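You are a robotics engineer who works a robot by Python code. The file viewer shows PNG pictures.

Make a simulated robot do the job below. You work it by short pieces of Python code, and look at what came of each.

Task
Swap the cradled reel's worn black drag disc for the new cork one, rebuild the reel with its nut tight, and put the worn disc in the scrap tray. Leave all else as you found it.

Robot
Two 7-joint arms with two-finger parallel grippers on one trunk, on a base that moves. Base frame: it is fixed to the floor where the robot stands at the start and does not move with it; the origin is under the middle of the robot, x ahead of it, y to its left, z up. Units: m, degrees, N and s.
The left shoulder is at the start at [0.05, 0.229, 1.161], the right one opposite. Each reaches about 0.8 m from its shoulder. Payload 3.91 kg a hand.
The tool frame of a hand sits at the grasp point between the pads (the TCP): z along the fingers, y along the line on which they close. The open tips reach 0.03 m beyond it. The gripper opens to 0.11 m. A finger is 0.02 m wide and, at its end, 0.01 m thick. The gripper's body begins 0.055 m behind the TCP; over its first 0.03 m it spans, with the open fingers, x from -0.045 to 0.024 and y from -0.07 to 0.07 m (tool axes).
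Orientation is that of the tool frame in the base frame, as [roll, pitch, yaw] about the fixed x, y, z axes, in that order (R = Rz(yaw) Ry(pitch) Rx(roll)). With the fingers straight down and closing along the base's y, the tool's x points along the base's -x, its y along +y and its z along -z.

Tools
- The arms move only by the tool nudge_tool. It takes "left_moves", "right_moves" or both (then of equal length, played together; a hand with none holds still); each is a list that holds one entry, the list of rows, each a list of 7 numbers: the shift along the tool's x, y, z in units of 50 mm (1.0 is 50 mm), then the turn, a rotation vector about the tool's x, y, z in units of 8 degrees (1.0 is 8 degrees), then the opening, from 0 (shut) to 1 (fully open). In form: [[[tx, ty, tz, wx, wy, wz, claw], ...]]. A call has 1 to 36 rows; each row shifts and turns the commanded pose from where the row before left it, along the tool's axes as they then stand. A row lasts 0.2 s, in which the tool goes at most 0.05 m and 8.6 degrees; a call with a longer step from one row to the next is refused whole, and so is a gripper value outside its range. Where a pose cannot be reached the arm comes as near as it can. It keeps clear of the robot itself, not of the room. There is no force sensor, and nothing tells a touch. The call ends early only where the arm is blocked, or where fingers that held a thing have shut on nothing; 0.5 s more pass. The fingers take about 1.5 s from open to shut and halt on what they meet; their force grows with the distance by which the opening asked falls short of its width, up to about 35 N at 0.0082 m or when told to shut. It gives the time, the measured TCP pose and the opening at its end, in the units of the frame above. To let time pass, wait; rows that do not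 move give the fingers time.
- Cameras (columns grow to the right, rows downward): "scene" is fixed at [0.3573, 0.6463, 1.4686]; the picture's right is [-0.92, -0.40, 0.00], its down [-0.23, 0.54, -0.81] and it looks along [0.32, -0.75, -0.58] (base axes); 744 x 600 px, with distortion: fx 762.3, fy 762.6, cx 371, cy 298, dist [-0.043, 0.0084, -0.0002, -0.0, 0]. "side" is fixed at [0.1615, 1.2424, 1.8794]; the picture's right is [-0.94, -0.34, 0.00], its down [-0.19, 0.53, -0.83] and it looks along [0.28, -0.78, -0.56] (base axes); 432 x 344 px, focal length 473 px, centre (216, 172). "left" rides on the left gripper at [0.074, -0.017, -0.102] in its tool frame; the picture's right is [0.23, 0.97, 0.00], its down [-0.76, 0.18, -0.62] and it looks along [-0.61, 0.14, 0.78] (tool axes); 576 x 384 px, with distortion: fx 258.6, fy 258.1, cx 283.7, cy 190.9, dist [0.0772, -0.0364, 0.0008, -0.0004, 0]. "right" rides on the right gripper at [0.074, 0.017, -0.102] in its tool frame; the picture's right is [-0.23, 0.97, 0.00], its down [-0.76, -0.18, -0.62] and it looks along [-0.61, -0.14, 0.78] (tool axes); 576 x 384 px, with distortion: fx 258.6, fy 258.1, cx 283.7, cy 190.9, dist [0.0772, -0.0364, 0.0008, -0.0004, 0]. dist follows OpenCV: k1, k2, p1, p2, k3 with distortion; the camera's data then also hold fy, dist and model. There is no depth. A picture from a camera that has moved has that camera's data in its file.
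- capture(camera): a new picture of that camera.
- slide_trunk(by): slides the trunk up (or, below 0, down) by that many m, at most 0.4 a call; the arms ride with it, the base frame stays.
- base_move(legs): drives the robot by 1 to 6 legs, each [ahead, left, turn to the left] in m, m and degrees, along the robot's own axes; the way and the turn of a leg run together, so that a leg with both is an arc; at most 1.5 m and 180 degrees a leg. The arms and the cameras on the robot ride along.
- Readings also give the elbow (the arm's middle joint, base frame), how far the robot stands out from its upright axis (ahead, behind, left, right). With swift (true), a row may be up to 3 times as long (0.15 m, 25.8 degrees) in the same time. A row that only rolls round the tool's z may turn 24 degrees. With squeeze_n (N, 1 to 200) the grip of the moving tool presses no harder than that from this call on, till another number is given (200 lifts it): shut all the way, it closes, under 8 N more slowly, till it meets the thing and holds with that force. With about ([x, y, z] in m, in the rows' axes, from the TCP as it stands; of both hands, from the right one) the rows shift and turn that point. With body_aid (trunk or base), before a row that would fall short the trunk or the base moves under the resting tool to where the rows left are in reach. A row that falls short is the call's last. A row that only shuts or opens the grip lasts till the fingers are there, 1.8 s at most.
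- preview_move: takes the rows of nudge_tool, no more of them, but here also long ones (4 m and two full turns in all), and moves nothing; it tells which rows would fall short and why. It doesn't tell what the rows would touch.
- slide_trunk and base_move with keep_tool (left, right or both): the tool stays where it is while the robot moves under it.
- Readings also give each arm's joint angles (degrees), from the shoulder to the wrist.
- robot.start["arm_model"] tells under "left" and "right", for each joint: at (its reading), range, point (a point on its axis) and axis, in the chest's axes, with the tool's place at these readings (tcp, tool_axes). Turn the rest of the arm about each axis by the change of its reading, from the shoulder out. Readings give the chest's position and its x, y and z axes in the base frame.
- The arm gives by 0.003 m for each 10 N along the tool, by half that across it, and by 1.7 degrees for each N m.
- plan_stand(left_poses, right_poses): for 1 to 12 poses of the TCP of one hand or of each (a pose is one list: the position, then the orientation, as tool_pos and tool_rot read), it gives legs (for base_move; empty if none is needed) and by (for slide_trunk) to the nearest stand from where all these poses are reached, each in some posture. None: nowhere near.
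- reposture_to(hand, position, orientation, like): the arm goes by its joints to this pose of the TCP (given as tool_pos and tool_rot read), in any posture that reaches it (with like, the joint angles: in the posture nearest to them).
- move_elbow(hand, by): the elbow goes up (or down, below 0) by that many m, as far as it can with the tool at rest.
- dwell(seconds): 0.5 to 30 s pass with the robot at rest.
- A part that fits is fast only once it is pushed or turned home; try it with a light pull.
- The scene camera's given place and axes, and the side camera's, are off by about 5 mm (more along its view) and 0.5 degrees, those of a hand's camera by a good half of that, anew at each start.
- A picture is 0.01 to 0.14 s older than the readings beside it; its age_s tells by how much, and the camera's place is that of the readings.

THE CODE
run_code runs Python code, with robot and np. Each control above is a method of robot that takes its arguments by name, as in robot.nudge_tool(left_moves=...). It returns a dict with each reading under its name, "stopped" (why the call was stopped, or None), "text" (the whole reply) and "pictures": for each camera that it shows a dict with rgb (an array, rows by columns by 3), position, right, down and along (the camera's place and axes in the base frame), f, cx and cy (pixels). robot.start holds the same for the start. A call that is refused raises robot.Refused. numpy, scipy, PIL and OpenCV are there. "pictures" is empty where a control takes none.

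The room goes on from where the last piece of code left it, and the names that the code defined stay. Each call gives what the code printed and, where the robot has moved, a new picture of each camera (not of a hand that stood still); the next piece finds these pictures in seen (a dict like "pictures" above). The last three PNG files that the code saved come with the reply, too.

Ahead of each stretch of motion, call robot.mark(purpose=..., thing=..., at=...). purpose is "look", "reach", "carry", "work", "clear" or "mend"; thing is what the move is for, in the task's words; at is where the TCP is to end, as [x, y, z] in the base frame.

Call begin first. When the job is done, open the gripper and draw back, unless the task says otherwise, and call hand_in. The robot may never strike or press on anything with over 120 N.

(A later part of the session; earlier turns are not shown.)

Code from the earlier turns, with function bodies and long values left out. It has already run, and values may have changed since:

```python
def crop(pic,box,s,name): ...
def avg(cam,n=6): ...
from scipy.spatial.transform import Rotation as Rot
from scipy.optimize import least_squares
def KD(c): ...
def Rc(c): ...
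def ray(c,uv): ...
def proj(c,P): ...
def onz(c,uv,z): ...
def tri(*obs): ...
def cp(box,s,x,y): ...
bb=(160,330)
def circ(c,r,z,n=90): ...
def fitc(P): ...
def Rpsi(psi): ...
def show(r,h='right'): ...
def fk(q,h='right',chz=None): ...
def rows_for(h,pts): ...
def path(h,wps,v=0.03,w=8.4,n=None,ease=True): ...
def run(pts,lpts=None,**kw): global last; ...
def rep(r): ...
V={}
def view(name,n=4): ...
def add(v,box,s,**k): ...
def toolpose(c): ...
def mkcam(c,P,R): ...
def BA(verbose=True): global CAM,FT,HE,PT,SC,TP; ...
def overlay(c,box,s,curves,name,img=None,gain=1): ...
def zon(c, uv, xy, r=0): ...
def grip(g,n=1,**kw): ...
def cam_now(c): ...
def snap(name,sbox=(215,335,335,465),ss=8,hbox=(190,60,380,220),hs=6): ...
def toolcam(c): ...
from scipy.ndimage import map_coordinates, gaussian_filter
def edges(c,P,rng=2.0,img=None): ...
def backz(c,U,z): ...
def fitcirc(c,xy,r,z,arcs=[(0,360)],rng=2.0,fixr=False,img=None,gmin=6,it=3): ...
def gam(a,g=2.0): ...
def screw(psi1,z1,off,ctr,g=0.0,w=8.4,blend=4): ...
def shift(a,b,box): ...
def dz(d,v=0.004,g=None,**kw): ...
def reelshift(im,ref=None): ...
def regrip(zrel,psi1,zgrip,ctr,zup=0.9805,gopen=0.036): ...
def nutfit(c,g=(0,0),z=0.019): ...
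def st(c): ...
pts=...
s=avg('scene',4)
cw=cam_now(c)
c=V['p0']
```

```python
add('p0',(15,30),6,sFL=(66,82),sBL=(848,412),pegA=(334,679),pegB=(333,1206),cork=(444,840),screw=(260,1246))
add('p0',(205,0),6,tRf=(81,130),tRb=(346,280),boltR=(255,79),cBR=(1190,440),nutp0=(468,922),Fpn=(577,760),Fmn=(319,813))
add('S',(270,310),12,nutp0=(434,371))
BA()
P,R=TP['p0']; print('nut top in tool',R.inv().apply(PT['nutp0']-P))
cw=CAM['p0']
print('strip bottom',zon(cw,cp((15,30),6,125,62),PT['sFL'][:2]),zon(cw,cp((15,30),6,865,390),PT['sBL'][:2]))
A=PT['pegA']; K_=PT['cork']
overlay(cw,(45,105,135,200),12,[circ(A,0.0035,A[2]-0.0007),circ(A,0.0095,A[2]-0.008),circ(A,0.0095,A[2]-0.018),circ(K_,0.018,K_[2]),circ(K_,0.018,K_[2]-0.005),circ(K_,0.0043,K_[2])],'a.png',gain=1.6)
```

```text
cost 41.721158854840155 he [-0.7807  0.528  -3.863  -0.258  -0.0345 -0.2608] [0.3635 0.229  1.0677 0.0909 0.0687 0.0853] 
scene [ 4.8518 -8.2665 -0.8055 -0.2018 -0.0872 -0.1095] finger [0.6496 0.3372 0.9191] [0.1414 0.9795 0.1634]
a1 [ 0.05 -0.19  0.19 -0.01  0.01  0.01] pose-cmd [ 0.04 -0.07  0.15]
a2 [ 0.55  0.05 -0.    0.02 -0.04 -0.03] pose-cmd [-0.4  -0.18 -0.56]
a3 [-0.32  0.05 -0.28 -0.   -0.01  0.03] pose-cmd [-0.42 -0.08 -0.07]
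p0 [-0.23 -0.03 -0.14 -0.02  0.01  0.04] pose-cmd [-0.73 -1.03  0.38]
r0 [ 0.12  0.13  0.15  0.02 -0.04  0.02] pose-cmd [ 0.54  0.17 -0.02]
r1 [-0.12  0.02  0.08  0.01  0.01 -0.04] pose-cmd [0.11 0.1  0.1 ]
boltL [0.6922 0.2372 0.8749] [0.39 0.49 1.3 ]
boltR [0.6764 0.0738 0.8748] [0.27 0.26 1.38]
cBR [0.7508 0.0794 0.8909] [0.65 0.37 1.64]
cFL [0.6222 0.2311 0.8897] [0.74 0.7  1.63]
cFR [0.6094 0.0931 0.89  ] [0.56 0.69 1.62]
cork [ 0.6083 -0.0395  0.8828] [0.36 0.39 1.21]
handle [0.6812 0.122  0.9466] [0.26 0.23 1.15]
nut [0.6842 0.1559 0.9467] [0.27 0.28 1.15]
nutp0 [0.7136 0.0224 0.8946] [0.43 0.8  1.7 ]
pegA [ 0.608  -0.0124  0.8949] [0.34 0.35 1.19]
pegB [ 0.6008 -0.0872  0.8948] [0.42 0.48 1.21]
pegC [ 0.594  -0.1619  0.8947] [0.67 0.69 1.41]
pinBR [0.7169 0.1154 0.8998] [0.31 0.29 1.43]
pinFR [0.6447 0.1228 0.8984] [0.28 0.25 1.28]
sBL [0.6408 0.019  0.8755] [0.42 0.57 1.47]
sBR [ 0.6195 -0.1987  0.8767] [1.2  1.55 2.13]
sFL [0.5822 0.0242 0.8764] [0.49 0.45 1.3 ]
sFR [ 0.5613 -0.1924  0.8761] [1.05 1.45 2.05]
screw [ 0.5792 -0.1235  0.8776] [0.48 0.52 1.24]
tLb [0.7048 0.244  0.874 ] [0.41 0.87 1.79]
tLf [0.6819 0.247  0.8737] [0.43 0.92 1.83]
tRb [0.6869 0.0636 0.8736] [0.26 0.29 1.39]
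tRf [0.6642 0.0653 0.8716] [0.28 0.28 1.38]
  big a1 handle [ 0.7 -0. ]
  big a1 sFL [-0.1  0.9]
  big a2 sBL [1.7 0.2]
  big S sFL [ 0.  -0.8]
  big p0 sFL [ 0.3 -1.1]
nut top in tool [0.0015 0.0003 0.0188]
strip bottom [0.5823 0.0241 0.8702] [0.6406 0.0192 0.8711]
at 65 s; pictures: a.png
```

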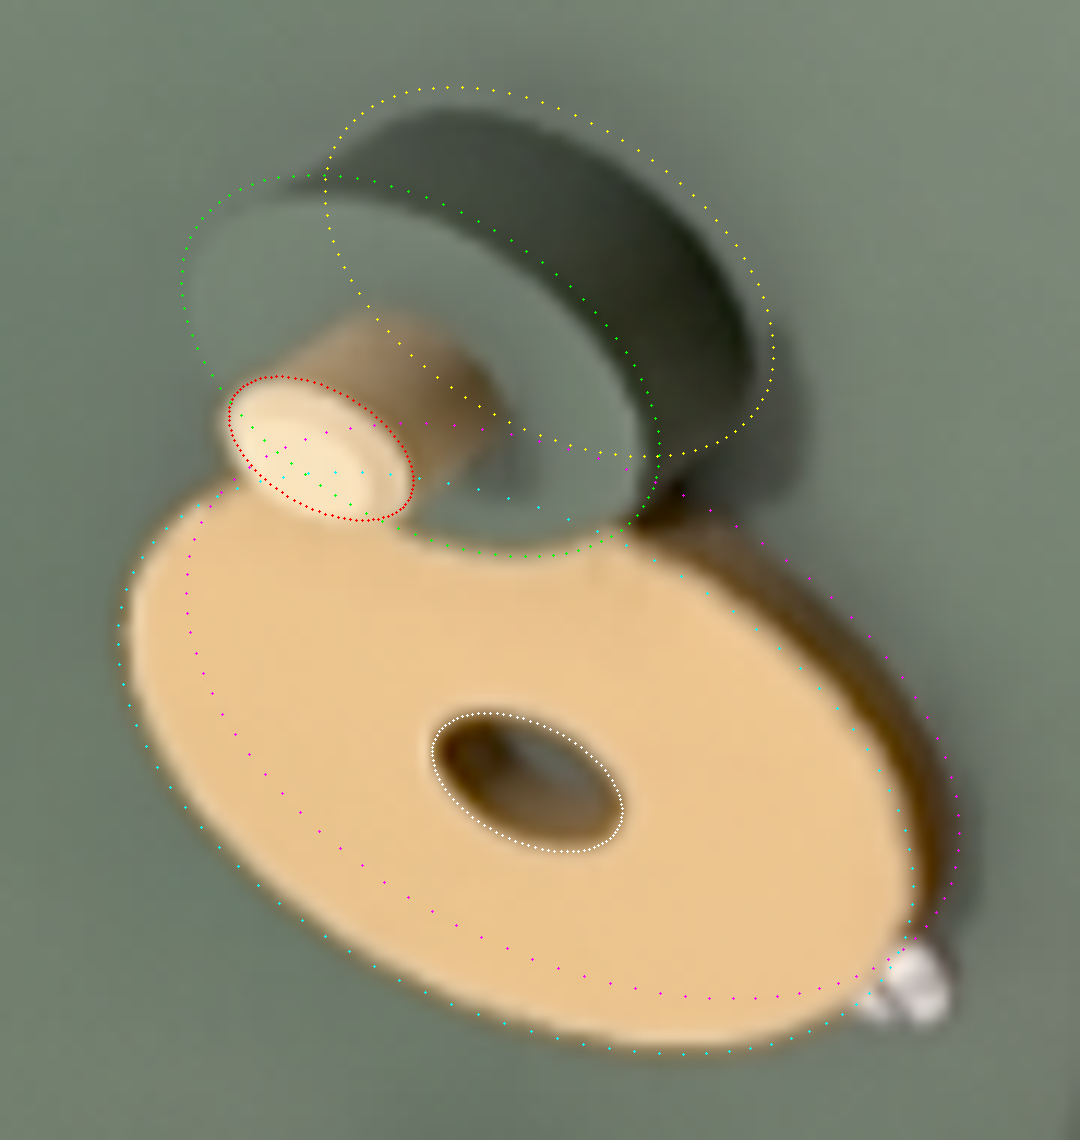

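```python
pts=path('right',[(0.715,0.022,0.9005,-56,0)],v=0.004)
run(pts); c=view('p1'); s=avg('scene',4); c['scene']=s['rgb']
def track(cr,c,Ps,half=7):
    """locate horizontal patches around the 3D points Ps of the reference camera cr in the camera c"""
    out=[]; A=gaussian_filter(cr['rgb'].astype(float),(.6,.6,0)); Bm=gaussian_filter(c['rgb'].astype(float),(.6,.6,0))
    for P in Ps:
        u=proj(cr,P)[0]; g=np.mgrid[-half:half+1,-half:half+1].reshape(2,-1).T+u
        g=g[(g[:,0]>1)&(g[:,1]>1)&(g[:,0]<574)]
        W=backz(cr,g,P[2]); h=proj(c,W)
        a=np.stack([map_coordinates(A[...,k],[g[:,1],g[:,0]],order=1) for k in range(3)],-1)
        def f(x):
            b=np.stack([map_coordinates(Bm[...,k],[h[:,1]+x[1],h[:,0]+x[0]],order=1,mode='nearest') for k in range(3)],-1); return (b*x[2]+x[3]-a).ravel()
        s=least_squares(f,[0.05,0.05,1,0],diff_step=None); out.append(proj(c,P)[0]+s.x[:2])
    return np.array(out)
def pnp(c,Ps,U,sig=0.15):
    P0,R0_=toolpose(c)
    def mk(x):
        P=P0+x[:3]*1e-3; R=Rot.from_rotvec(x[3:],degrees=True)*R0_; return P,R,mkcam(c,P+R.apply(HE[0]),R*HE[1])
    s=least_squares(lambda x: np.r_[((proj(mk(x)[2],Ps)-U)/sig).ravel(),x[:3]/0.6,x[3:]/0.08],np.zeros(6),loss='soft_l1',f_scale=2)
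    return (*mk(s.x),np.round(s.fun[:-6]*sig,2))
Ps=np.array([PT[k] for k in ['sFL','sBL','pegA','pegB','cork','screw','tRf','tRb','cBR']])
U=track(CAM['p0'],cam_now(c),Ps); P,R,cw,e=pnp(c,Ps,U); print(P,P-c['cmd']['p'],e); CAM['p1']=cw
print(nutfit(c)); crop(s,(270,310,350,390),12,'b.png')
```

```text
t66.0 cmd [0.715  0.022  0.9005] -56.0 | read-cmd mm [-1.7 -0.2  1.3] fk-cmd [-0.6 -0.9  1.4] rot err [0.1 0.2 0.2] [0.2 0.2 0.2] gap 0.0236 q [90.5, 26.8, -103.4, 83.1, -87.7, 76.9, -68.2] chz 1.1603 [-0.381, 0.122]
[0.7144 0.0208 0.9012] [-0.0006 -0.0012  0.0007] [-0.03 -0.08 -0.14  0.32  0.23  0.04 -0.27 -0.03 -0.02  0.02  0.28 -0.01  0.04 -0.21  0.05 -0.11 -0.08  0.14]
(array([0.81, 0.1 ]), np.float64(10.96), 38, 0.05)
at 66 s; pictures: scene, right, side, b.png
```

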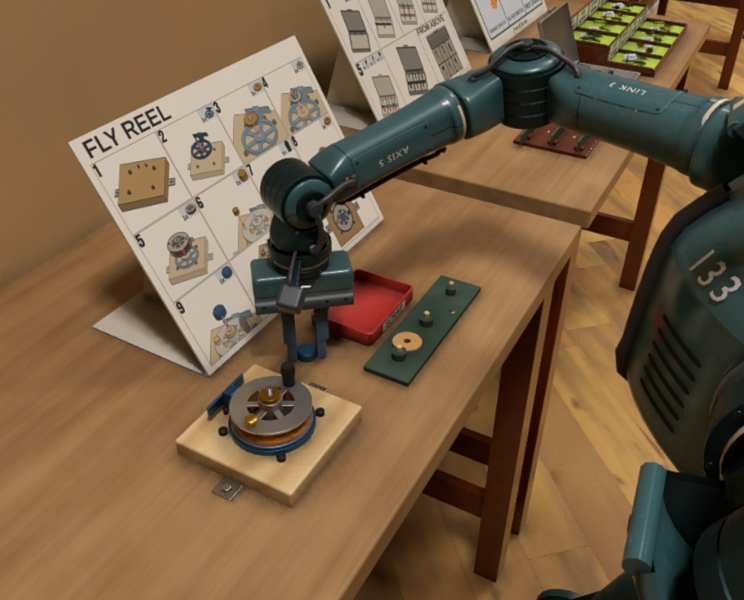

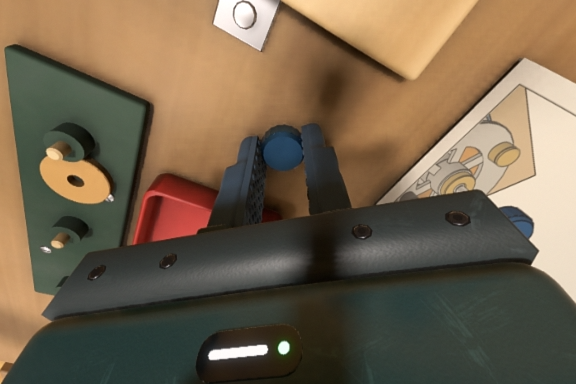

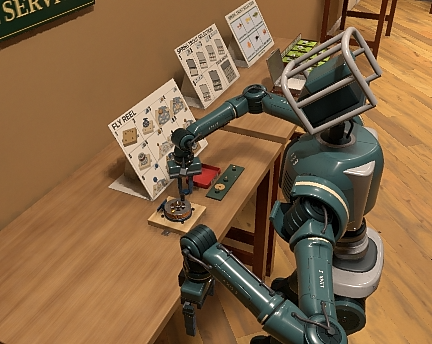

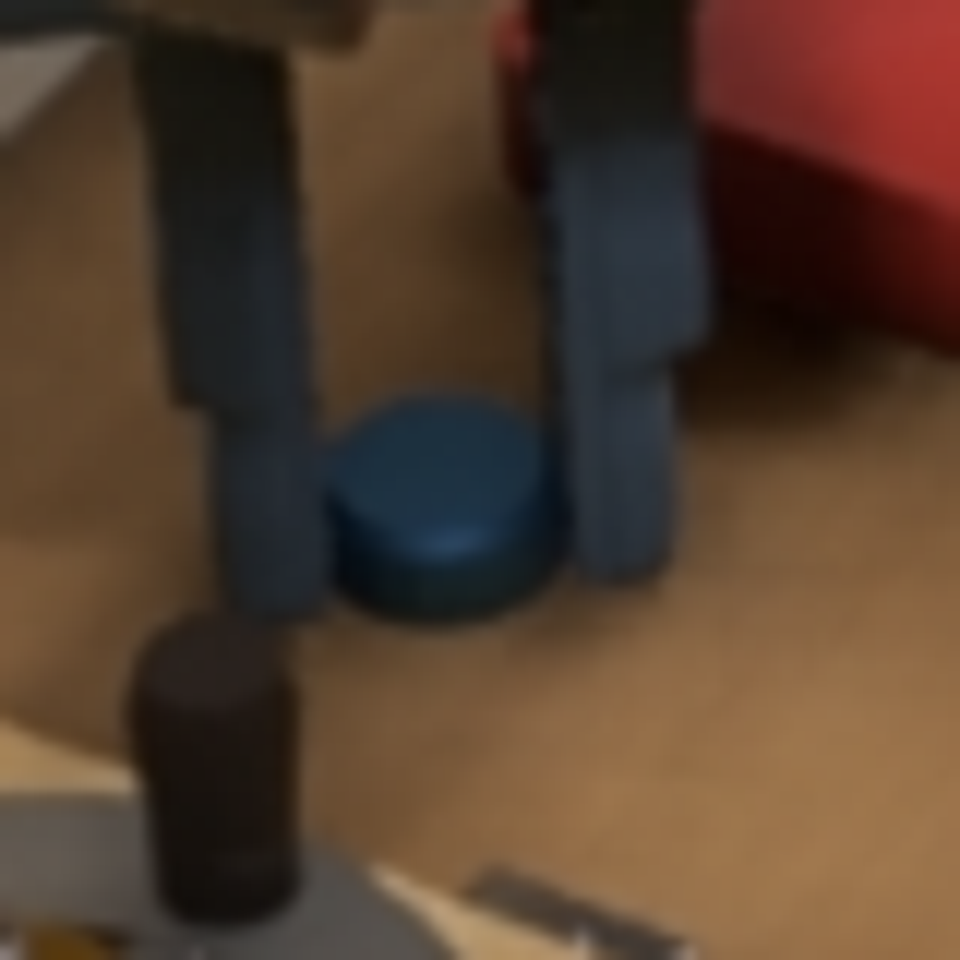

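```python
robot.mark(purpose='clear',thing="reel's nut",at=[0.715,0.022,0.9005])
grip(0.036); c=view('p2'); print(nutfit(c))
robot.mark(purpose='reach',thing="reel's brass washer",at=[0.6843,0.1566,0.975])
pts=path('right',[(0.715,0.022,0.93,-56,0.036),(0.708,0.055,0.982,-70,0.036),(0.688,0.14,0.99,-92,0.036),(0.6843,0.1566,0.975,-96,0.036)],v=0.022)
run(pts); c=snap('w0',sbox=(235,365,305,435),ss=14,hbox=(220,60,345,185),hs=9)
```

```text
t66.6 cmd [0.715  0.022  0.9005] -56.0 | read-cmd mm [-1.7 -0.2  1.2] fk-cmd [-0.6 -0.9  1.4] rot err [0.1 0.2 0.2] [0.2 0.2 0.2] gap 0.0357 q [90.5, 26.8, -103.4, 83.1, -87.7, 76.9, -68.2] chz 1.1603 [-0.381, 0.122]
(array([1.34, 0.16]), np.float64(10.83), 40, 0.05)
t69.2 cmd [0.6843 0.1566 0.975 ] -96.0 | read-cmd mm [-0.7 -0.6  2.3] fk-cmd [-0.9 -0.5  2. ] rot err [0.  0.1 0.4] [-0.   0.1  0.2] gap 0.0357 q [98.1, 8.3, -100.3, 78.1, -80.1, 82.9, -15.7] chz 1.1612 [-0.381, 0.122]
at 69 s; pictures: scene, right, side, a.png, b.png
```

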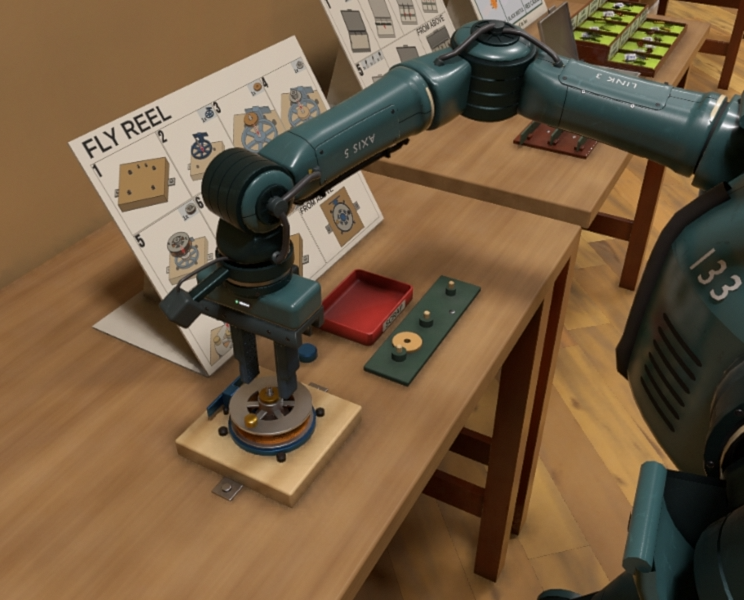

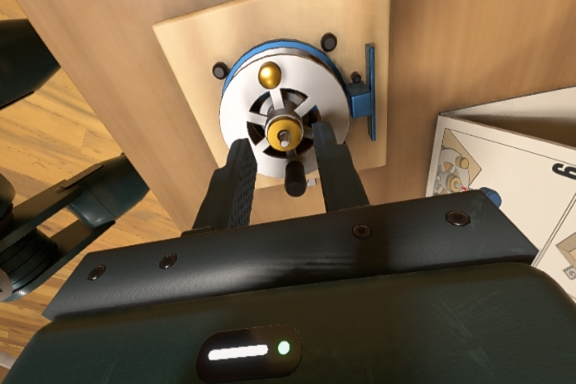

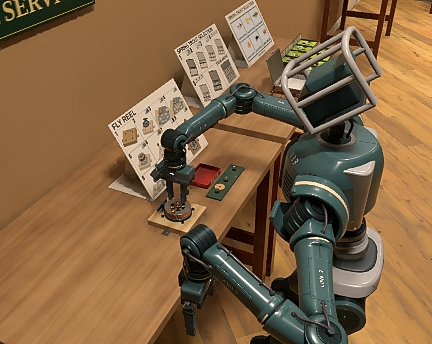

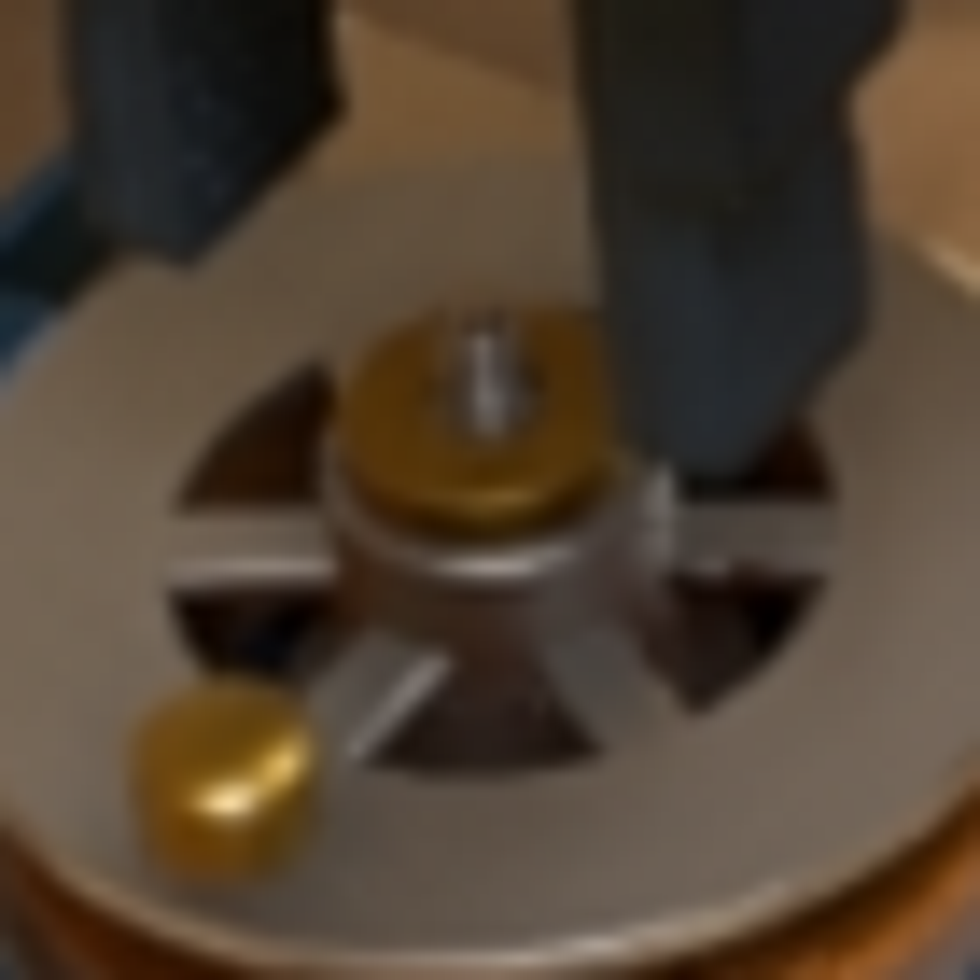

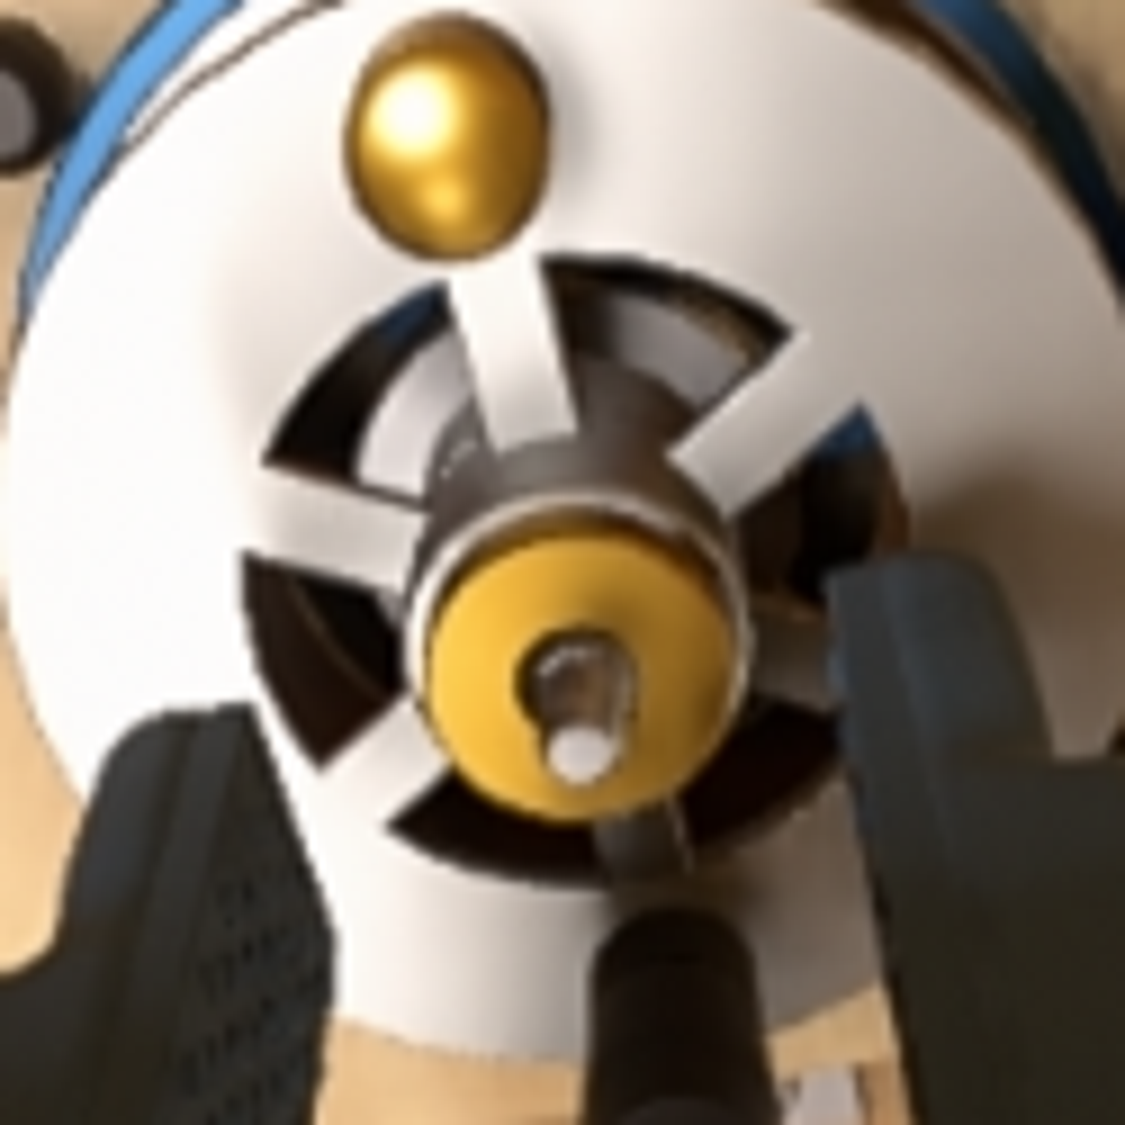

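```python
c=V['w0']; cw=cam_now(c); print(toolpose(c)[0])
W=[onz(cw,cp((220,60),9,*u),0.921) for u in [(446,280),(538,254),(797,331),(864,399),(260,464),(241,549),(319,775),(384,827),(598,886)]]
print('window',fitc(W))
for z in [0.933,0.934,0.935]: print(z,'washer',fitcirc(cw,(0.684,0.156),0.0104,z),'hole',fitcirc(cw,(0.684,0.156),0.0042,z,arcs=[(-20,200)]))
ax=fitc(W)[0]
print('tip',zon(cw,cp((220,60),9,578,755),ax))
print('pins',onz(cw,(219.5,72),0.899),onz(cw,(329.5,43.5),0.899),onz(CAM['a2'],cp((140,0),5,314,219),0.899))
cs=[circ(ax,0.0104,0.9345),circ(ax,0.011,0.9305),circ(ax,0.0125,0.9295),circ(ax,0.002,0.9435,20),circ(ax,0.025,0.921),circ(ax,0.0125,0.921)]
overlay(SC,(245,375,295,425),20,cs,'a.png',img=V['p0']['scene'],gain=1.4); overlay(cw,(250,100,320,165),16,cs,'b.png')
crop(c,(140,0,460,220),4,'c.png')
```

```text
[0.6838 0.1561 0.9771]
window (array([0.6842, 0.1562]), np.float64(0.02479349206812508), np.float64(0.00012113092084707799))
0.933 washer (array([684.17, 155.37]), np.float64(10.89), 77, 0.08) hole (array([684.03, 155.46]), np.float64(4.5), 55, 0.06)
0.934 washer (array([684.34, 155.84]), np.float64(10.81), 78, 0.08) hole (array([684.2 , 155.93]), np.float64(4.47), 55, 0.06)
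0.935 washer (array([684.51, 156.31]), np.float64(10.74), 78, 0.08) hole (array([684.37, 156.41]), np.float64(4.44), 55, 0.06)
tip [0.6843 0.1561 0.9446]
pins [0.6528 0.1958 0.899 ] [0.7249 0.1888 0.899 ] [0.7243 0.1883 0.899 ]
at 69 s; pictures: a.png, b.png, c.png
```

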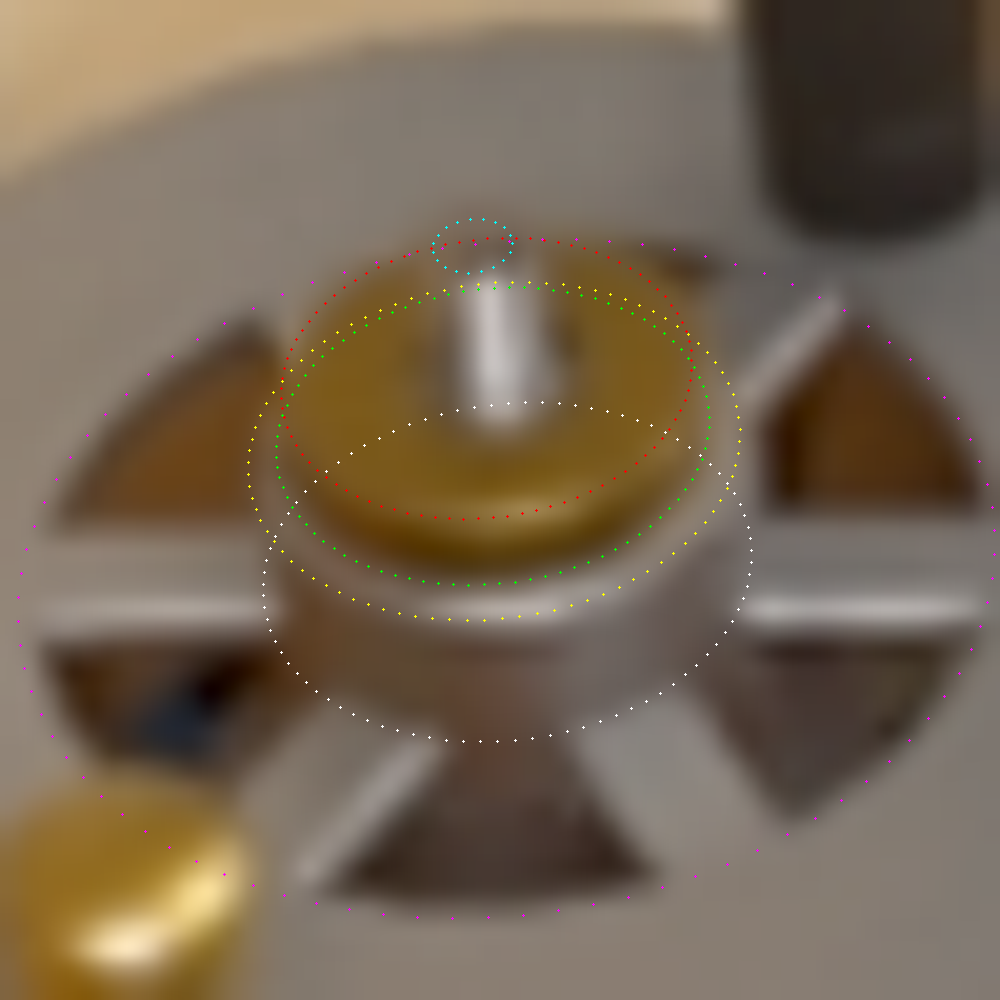

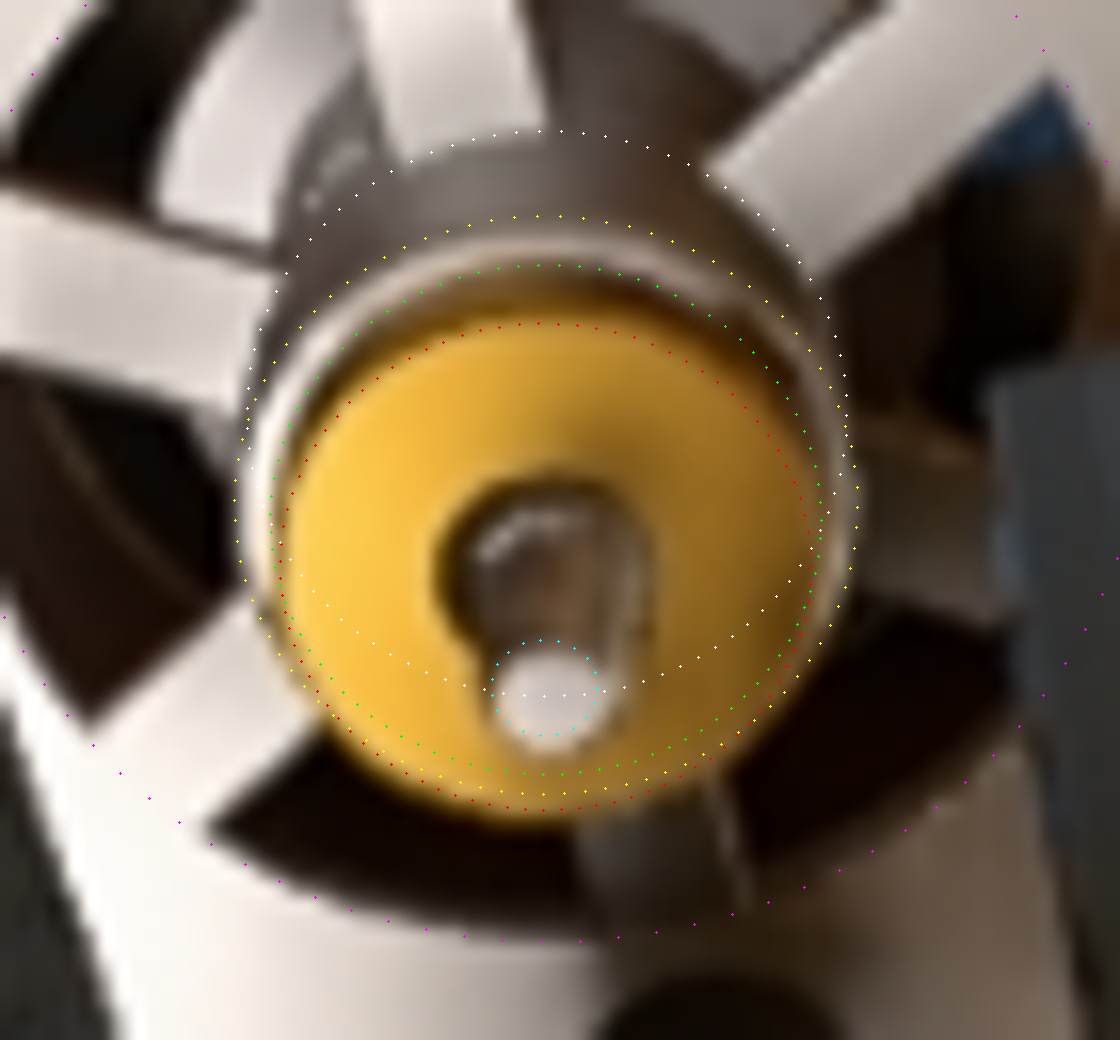

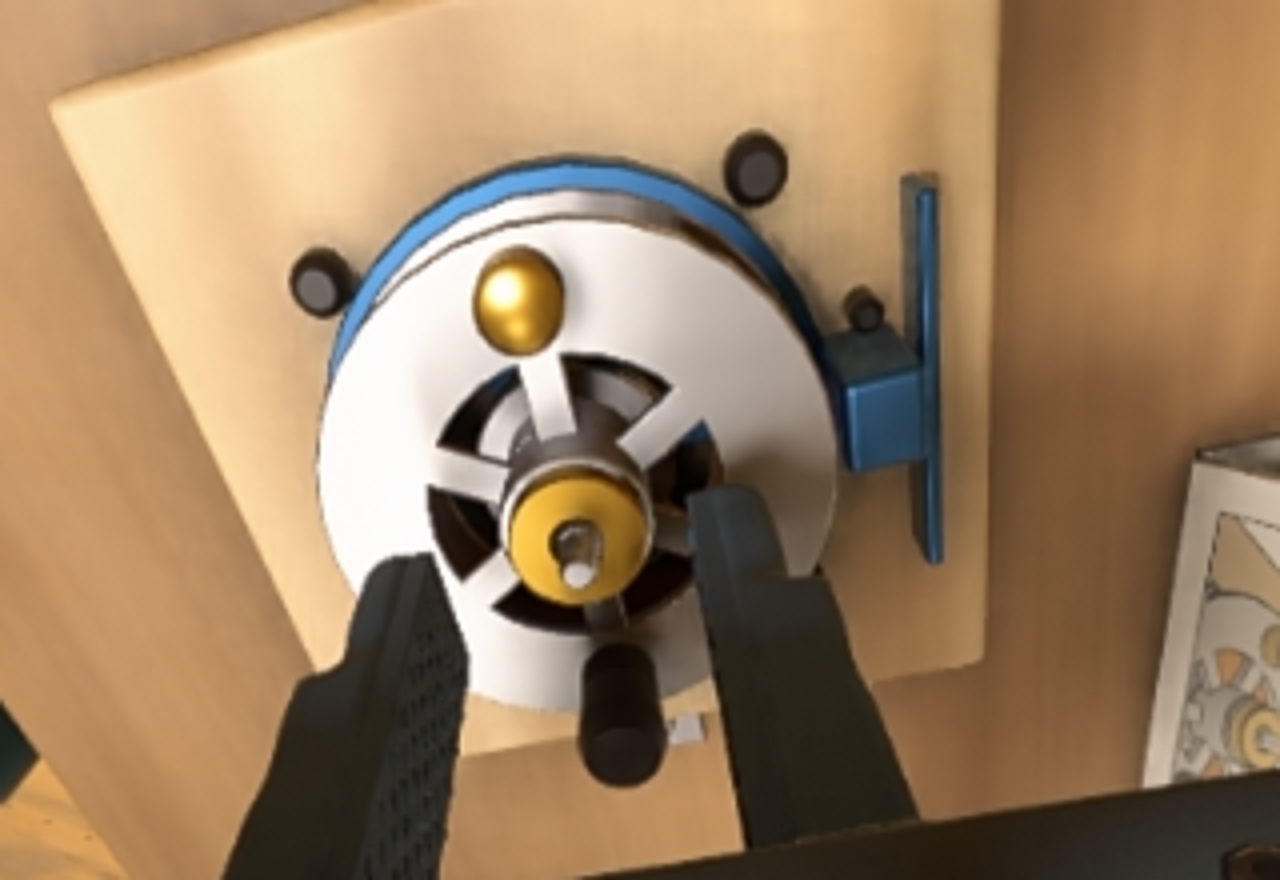

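```python
add('w0',(140,0),4,cFL=(48,102),cBR=(984,662),pinBL=(757,175),tRb=(706,738),bc=(1219,513),Fpn=(689,494),Fmn=(433,552),Fmf=(469,657))
add('a1',(240,0),5,bc=(1140,168)); add('p0',(0,0),2.5,bc=(1256,191)); add('a3',(0,0),2.5,bc=(277,175))
BA(False); print(TP['w0'][0],PT['bc'],PT['pinBL'],HE[0],FT)
cw=CAM['w0']
W=[onz(cw,cp((220,60),9,*u),0.921) for u in [(446,280),(538,254),(797,331),(864,399),(260,464),(241,549),(319,775),(384,827),(598,886)]]; print(fitc(W))
LM=np.array([PT['cFL'],PT['cBR'],PT['pinBL'],onz(cw,cp((140,0),4,317,289),PT['pinBL'][2]),onz(cw,cp((140,0),4,866,316),0.901),PT['bc']])
def locate(c,ref='w0',Ps=None,quiet=False):
    Ps=LM if Ps is None else Ps
    U=track(CAM[ref],cam_now(c),Ps,half=6); P,R,cw,e=pnp(c,Ps,U,sig=0.2)
    U=track(CAM[ref],cw,Ps,half=6); P,R,cw,e=pnp(c,Ps,U,sig=0.2)
    c['P']=P;c['R']=R;c['cw']=cw
    if not quiet: print('located',np.round(P*1e3,2),'minus cmd',np.round((P-c['cmd']['p'])*1e3,2),'tilt',np.round((R*Rpsi(c['cmd']['psi']).inv()).as_rotvec(degrees=True),2),'res',e)
    return P,R,cw
robot.mark(purpose='reach',thing="reel's brass washer",at=[0.6847,0.1566,0.960])
run(path('right',[(0.6847,0.1566,0.960,-96,0.032)],v=0.005)); c=snap('w1',sbox=(235,365,305,435),ss=14,hbox=(220,70,345,195),hs=9)
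P,R,cw=locate(c)
```

```text
[0.6834 0.156  0.9773] [0.8015 0.0943 0.8815] [0.7244 0.1885 0.8981] [ 0.073   0.0177 -0.1063] [0.5909 0.3733 0.9487]
(array([0.6837, 0.1559]), np.float64(0.024842801452737092), np.float64(0.00012206682184754514))
t70.4 cmd [0.6847 0.1566 0.96  ] -96.0 | read-cmd mm [-0.9 -0.8  1.2] fk-cmd [-1.3 -0.7  0.8] rot err [0.  0.1 0.4] [-0.1  0.1  0.4] gap 0.0325 q [96.6, 8.2, -101.2, 78.1, -81.3, 81.5, -15.7] chz 1.1612 [-0.381, 0.122]
located [683.62 155.88 961.64] minus cmd [-1.08 -0.72  1.64] tilt [-0.01  0.09  0.38] res [ 0.09  0.08  0.1  -0.08 -0.01 -0.13 -0.22 -0.14  0.07  0.16 -0.01  0.14]
at 70 s; pictures: scene, right, side, a.png, b.png
```

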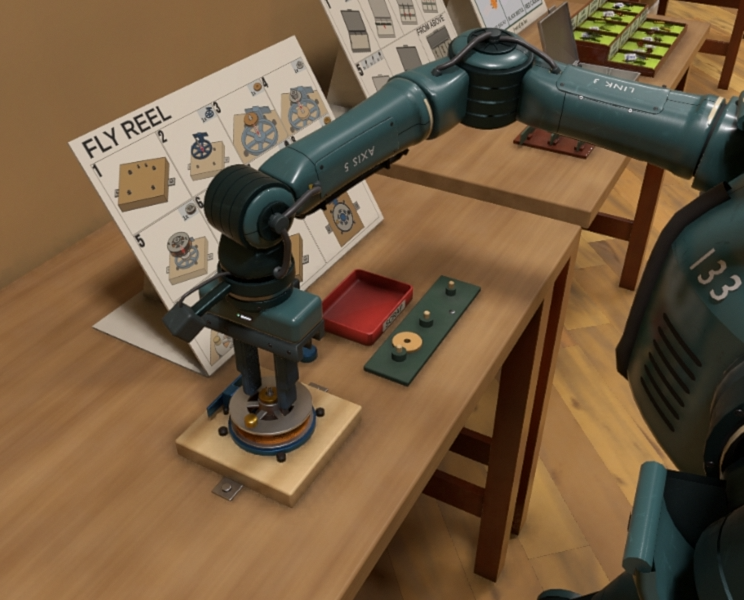

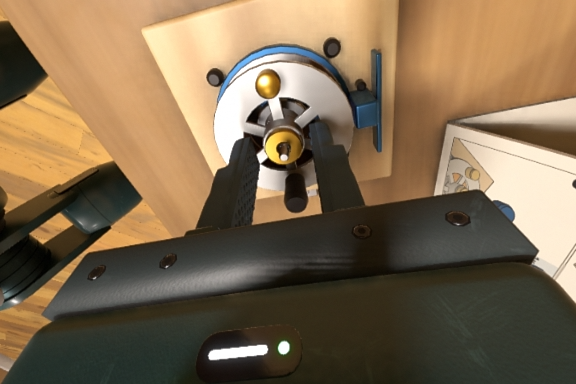

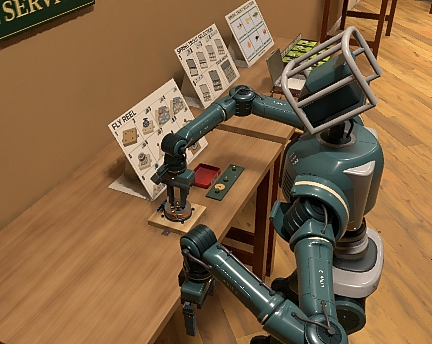

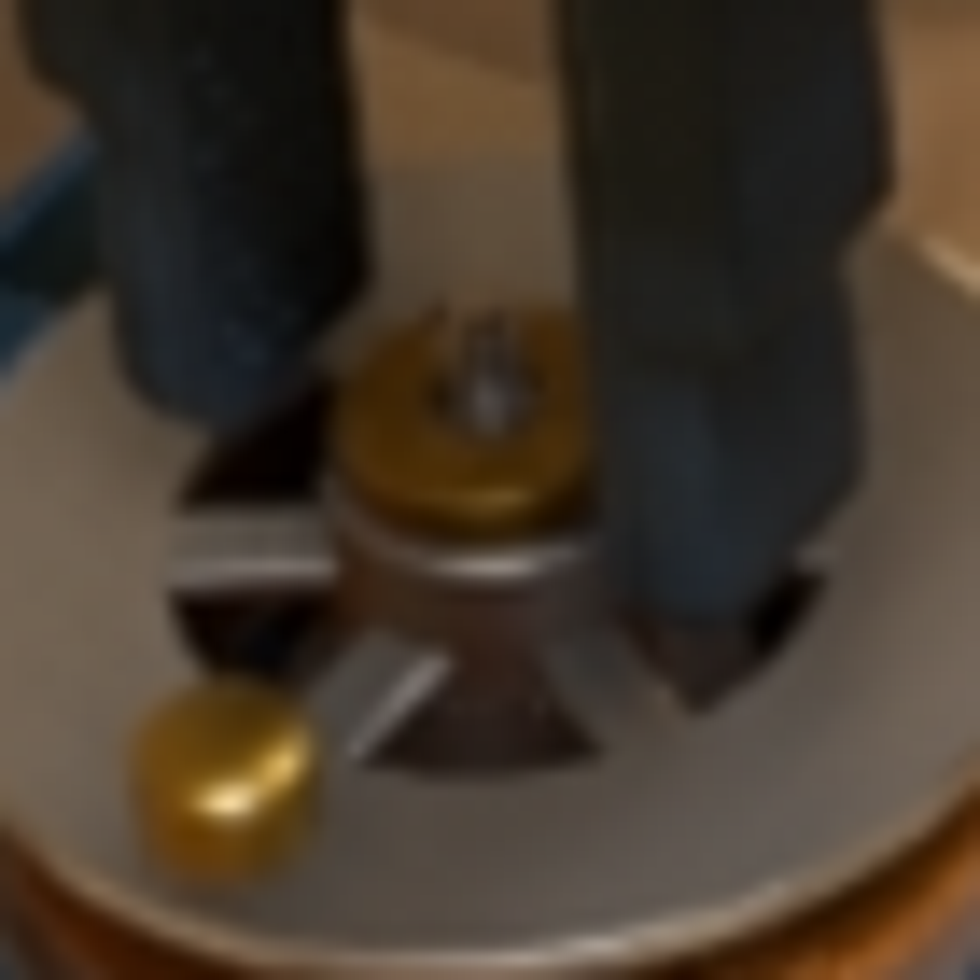

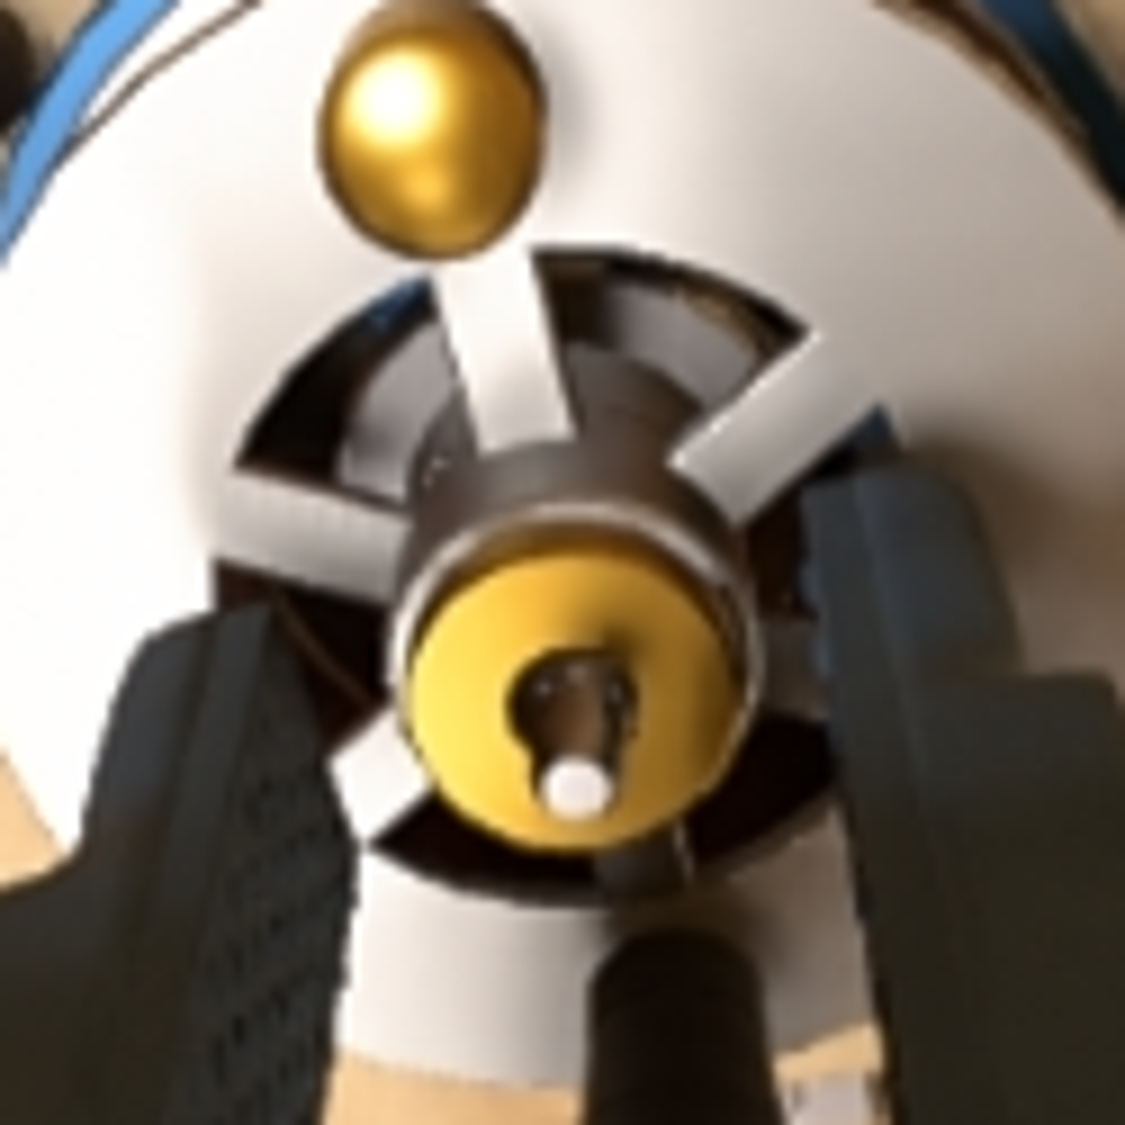

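```python
def washfit(c,z=0.0268,g=(0,0)): 
    tc=toolcam(c); return fitcirc(tc,g,0.0107,z,arcs=[(-65,65),(140,215)],rng=2.5),fitcirc(tc,g,0.0044,z,arcs=[(-110,110)],rng=2)
print(washfit(V['w1']))
grip(0.0,2,squeeze_n=15); c=snap('w2',sbox=(235,365,305,435),ss=14,hbox=(220,70,345,195),hs=9)
P,R,cw=locate(c); print(washfit(c))
```

```text
((array([0.05, 0.16]), np.float64(10.65), 49, 0.07), (array([0.13, 0.23]), np.float64(4.34), 51, 0.06))
t71.5 cmd [0.6847 0.1566 0.96  ] -96.0 | read-cmd mm [-0.9 -0.8  1. ] fk-cmd [-1.2 -0.4  0.8] rot err [0.  0.1 0.4] [0.  0.1 0.4] gap 0.021 q [96.6, 8.2, -101.2, 78.1, -81.3, 81.4, -15.7] chz 1.1612 [-0.381, 0.122]
located [683.6  155.86 961.42] minus cmd [-1.1  -0.74  1.42] tilt [0.03 0.08 0.39] res [ 0.1   0.07  0.01 -0.04 -0.05 -0.12 -0.21 -0.13  0.1   0.21  0.04  0.04]
((array([-0.14, -0.09]), np.float64(10.63), 44, 0.07), (array([ 0.05, -0.  ]), np.float64(4.33), 55, 0.06))
at 72 s; pictures: scene, right, side, a.png, b.png
```

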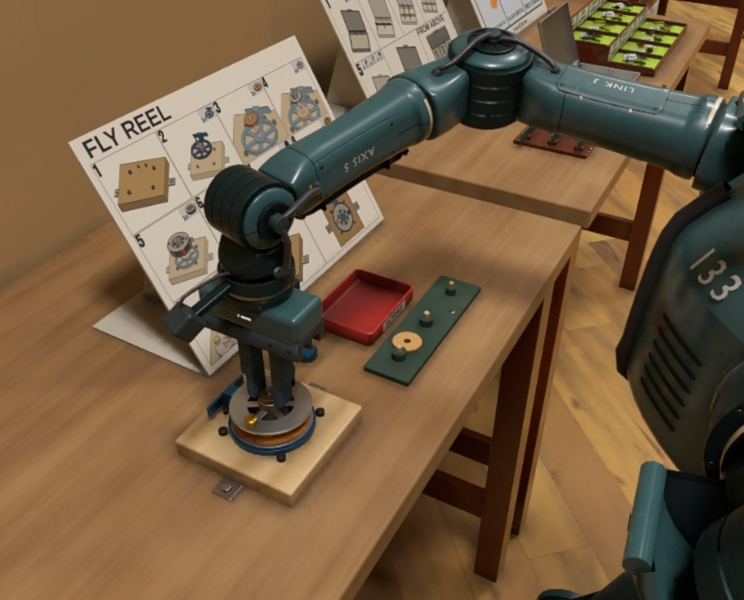

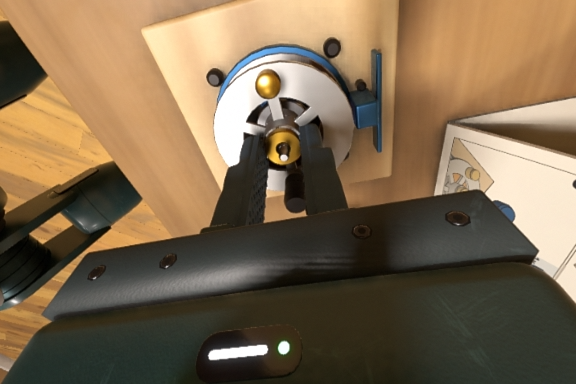

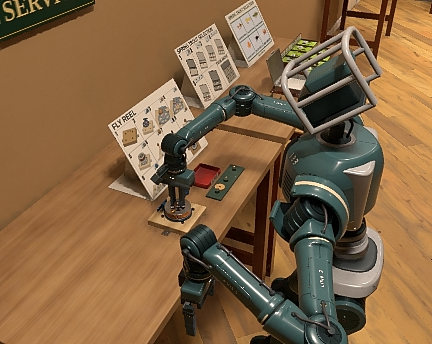

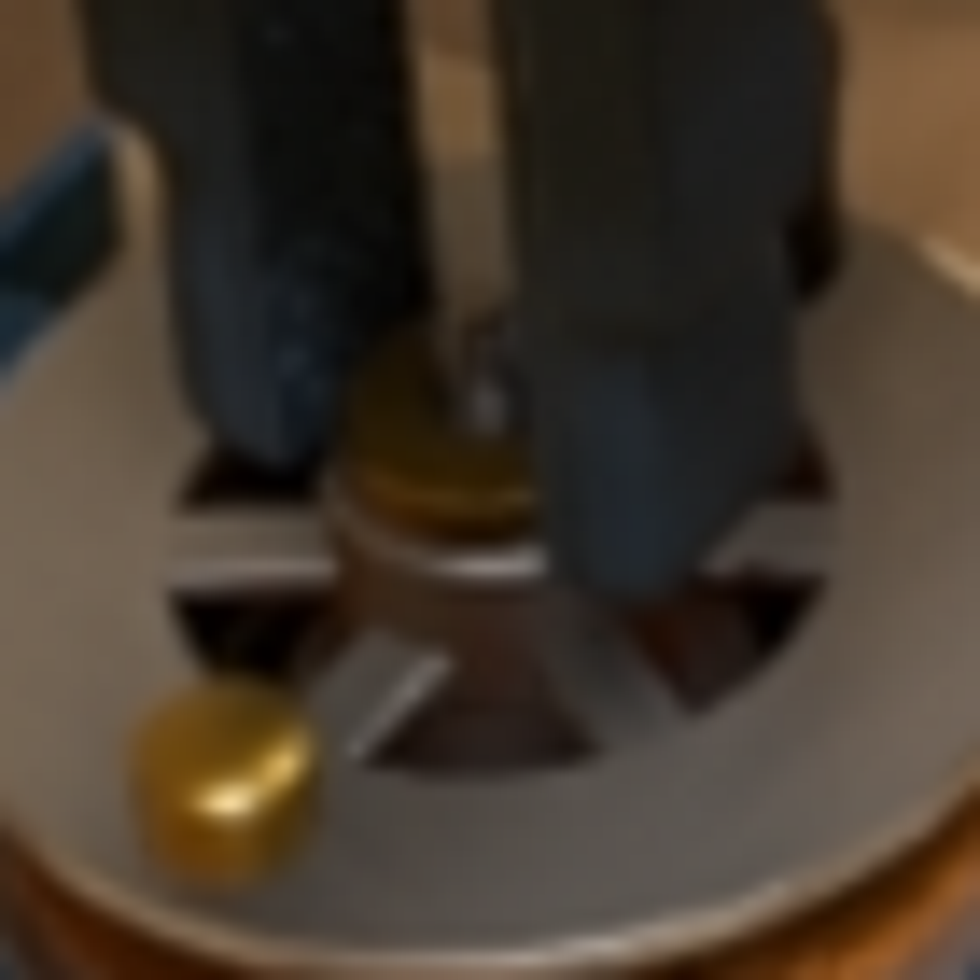

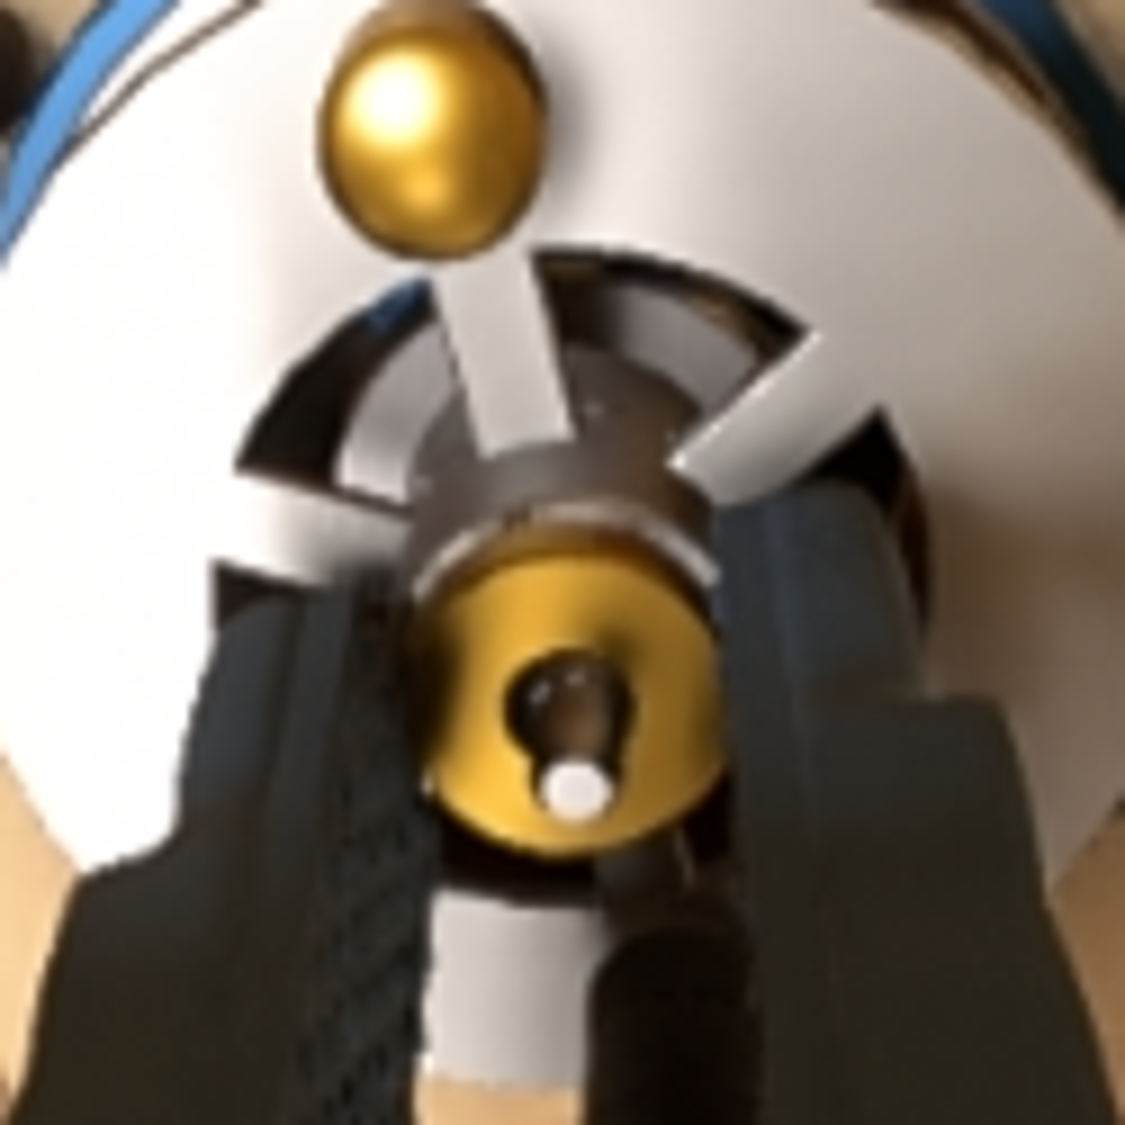

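```python
robot.mark(purpose='carry',thing="reel's brass washer",at=[0.615,0.056,0.900])
run(path('right',[(0.6847,0.1566,0.984,-96,0.0)],v=0.005)); c=snap('w3',sbox=(235,355,305,435),ss=13,hbox=(220,60,345,185),hs=9)
P,R,cw=locate(c); print(washfit(c)); reelshift(c['scene'])
```

```text
t72.9 cmd [0.6847 0.1566 0.984 ] -96.0 | read-cmd mm [-0.9 -0.3  2.1] fk-cmd [-0.8 -0.9  1.3] rot err [0.  0.1 0.4] [0.1 0.1 0.3] gap 0.021 q [98.7, 8.5, -99.6, 78.1, -79.7, 83.7, -15.9] chz 1.1612 [-0.381, 0.122]
located [683.43 155.92 985.7 ] minus cmd [-1.27 -0.68  1.7 ] tilt [0.   0.1  0.37] res [ 0.03  0.17 -0.15  0.11 -0.03 -0.11  0.02 -0.06  0.03 -0.17  0.05  0.13]
((array([-0.16, -0.07]), np.float64(10.61), 41, 0.08), (array([-0.07, -0.08]), np.float64(4.33), 55, 0.06))
frame front [0.51 0.35] right [0.54 0.48] foot [0.23 0.07]
at 73 s; pictures: scene, right, side, a.png, b.png
```

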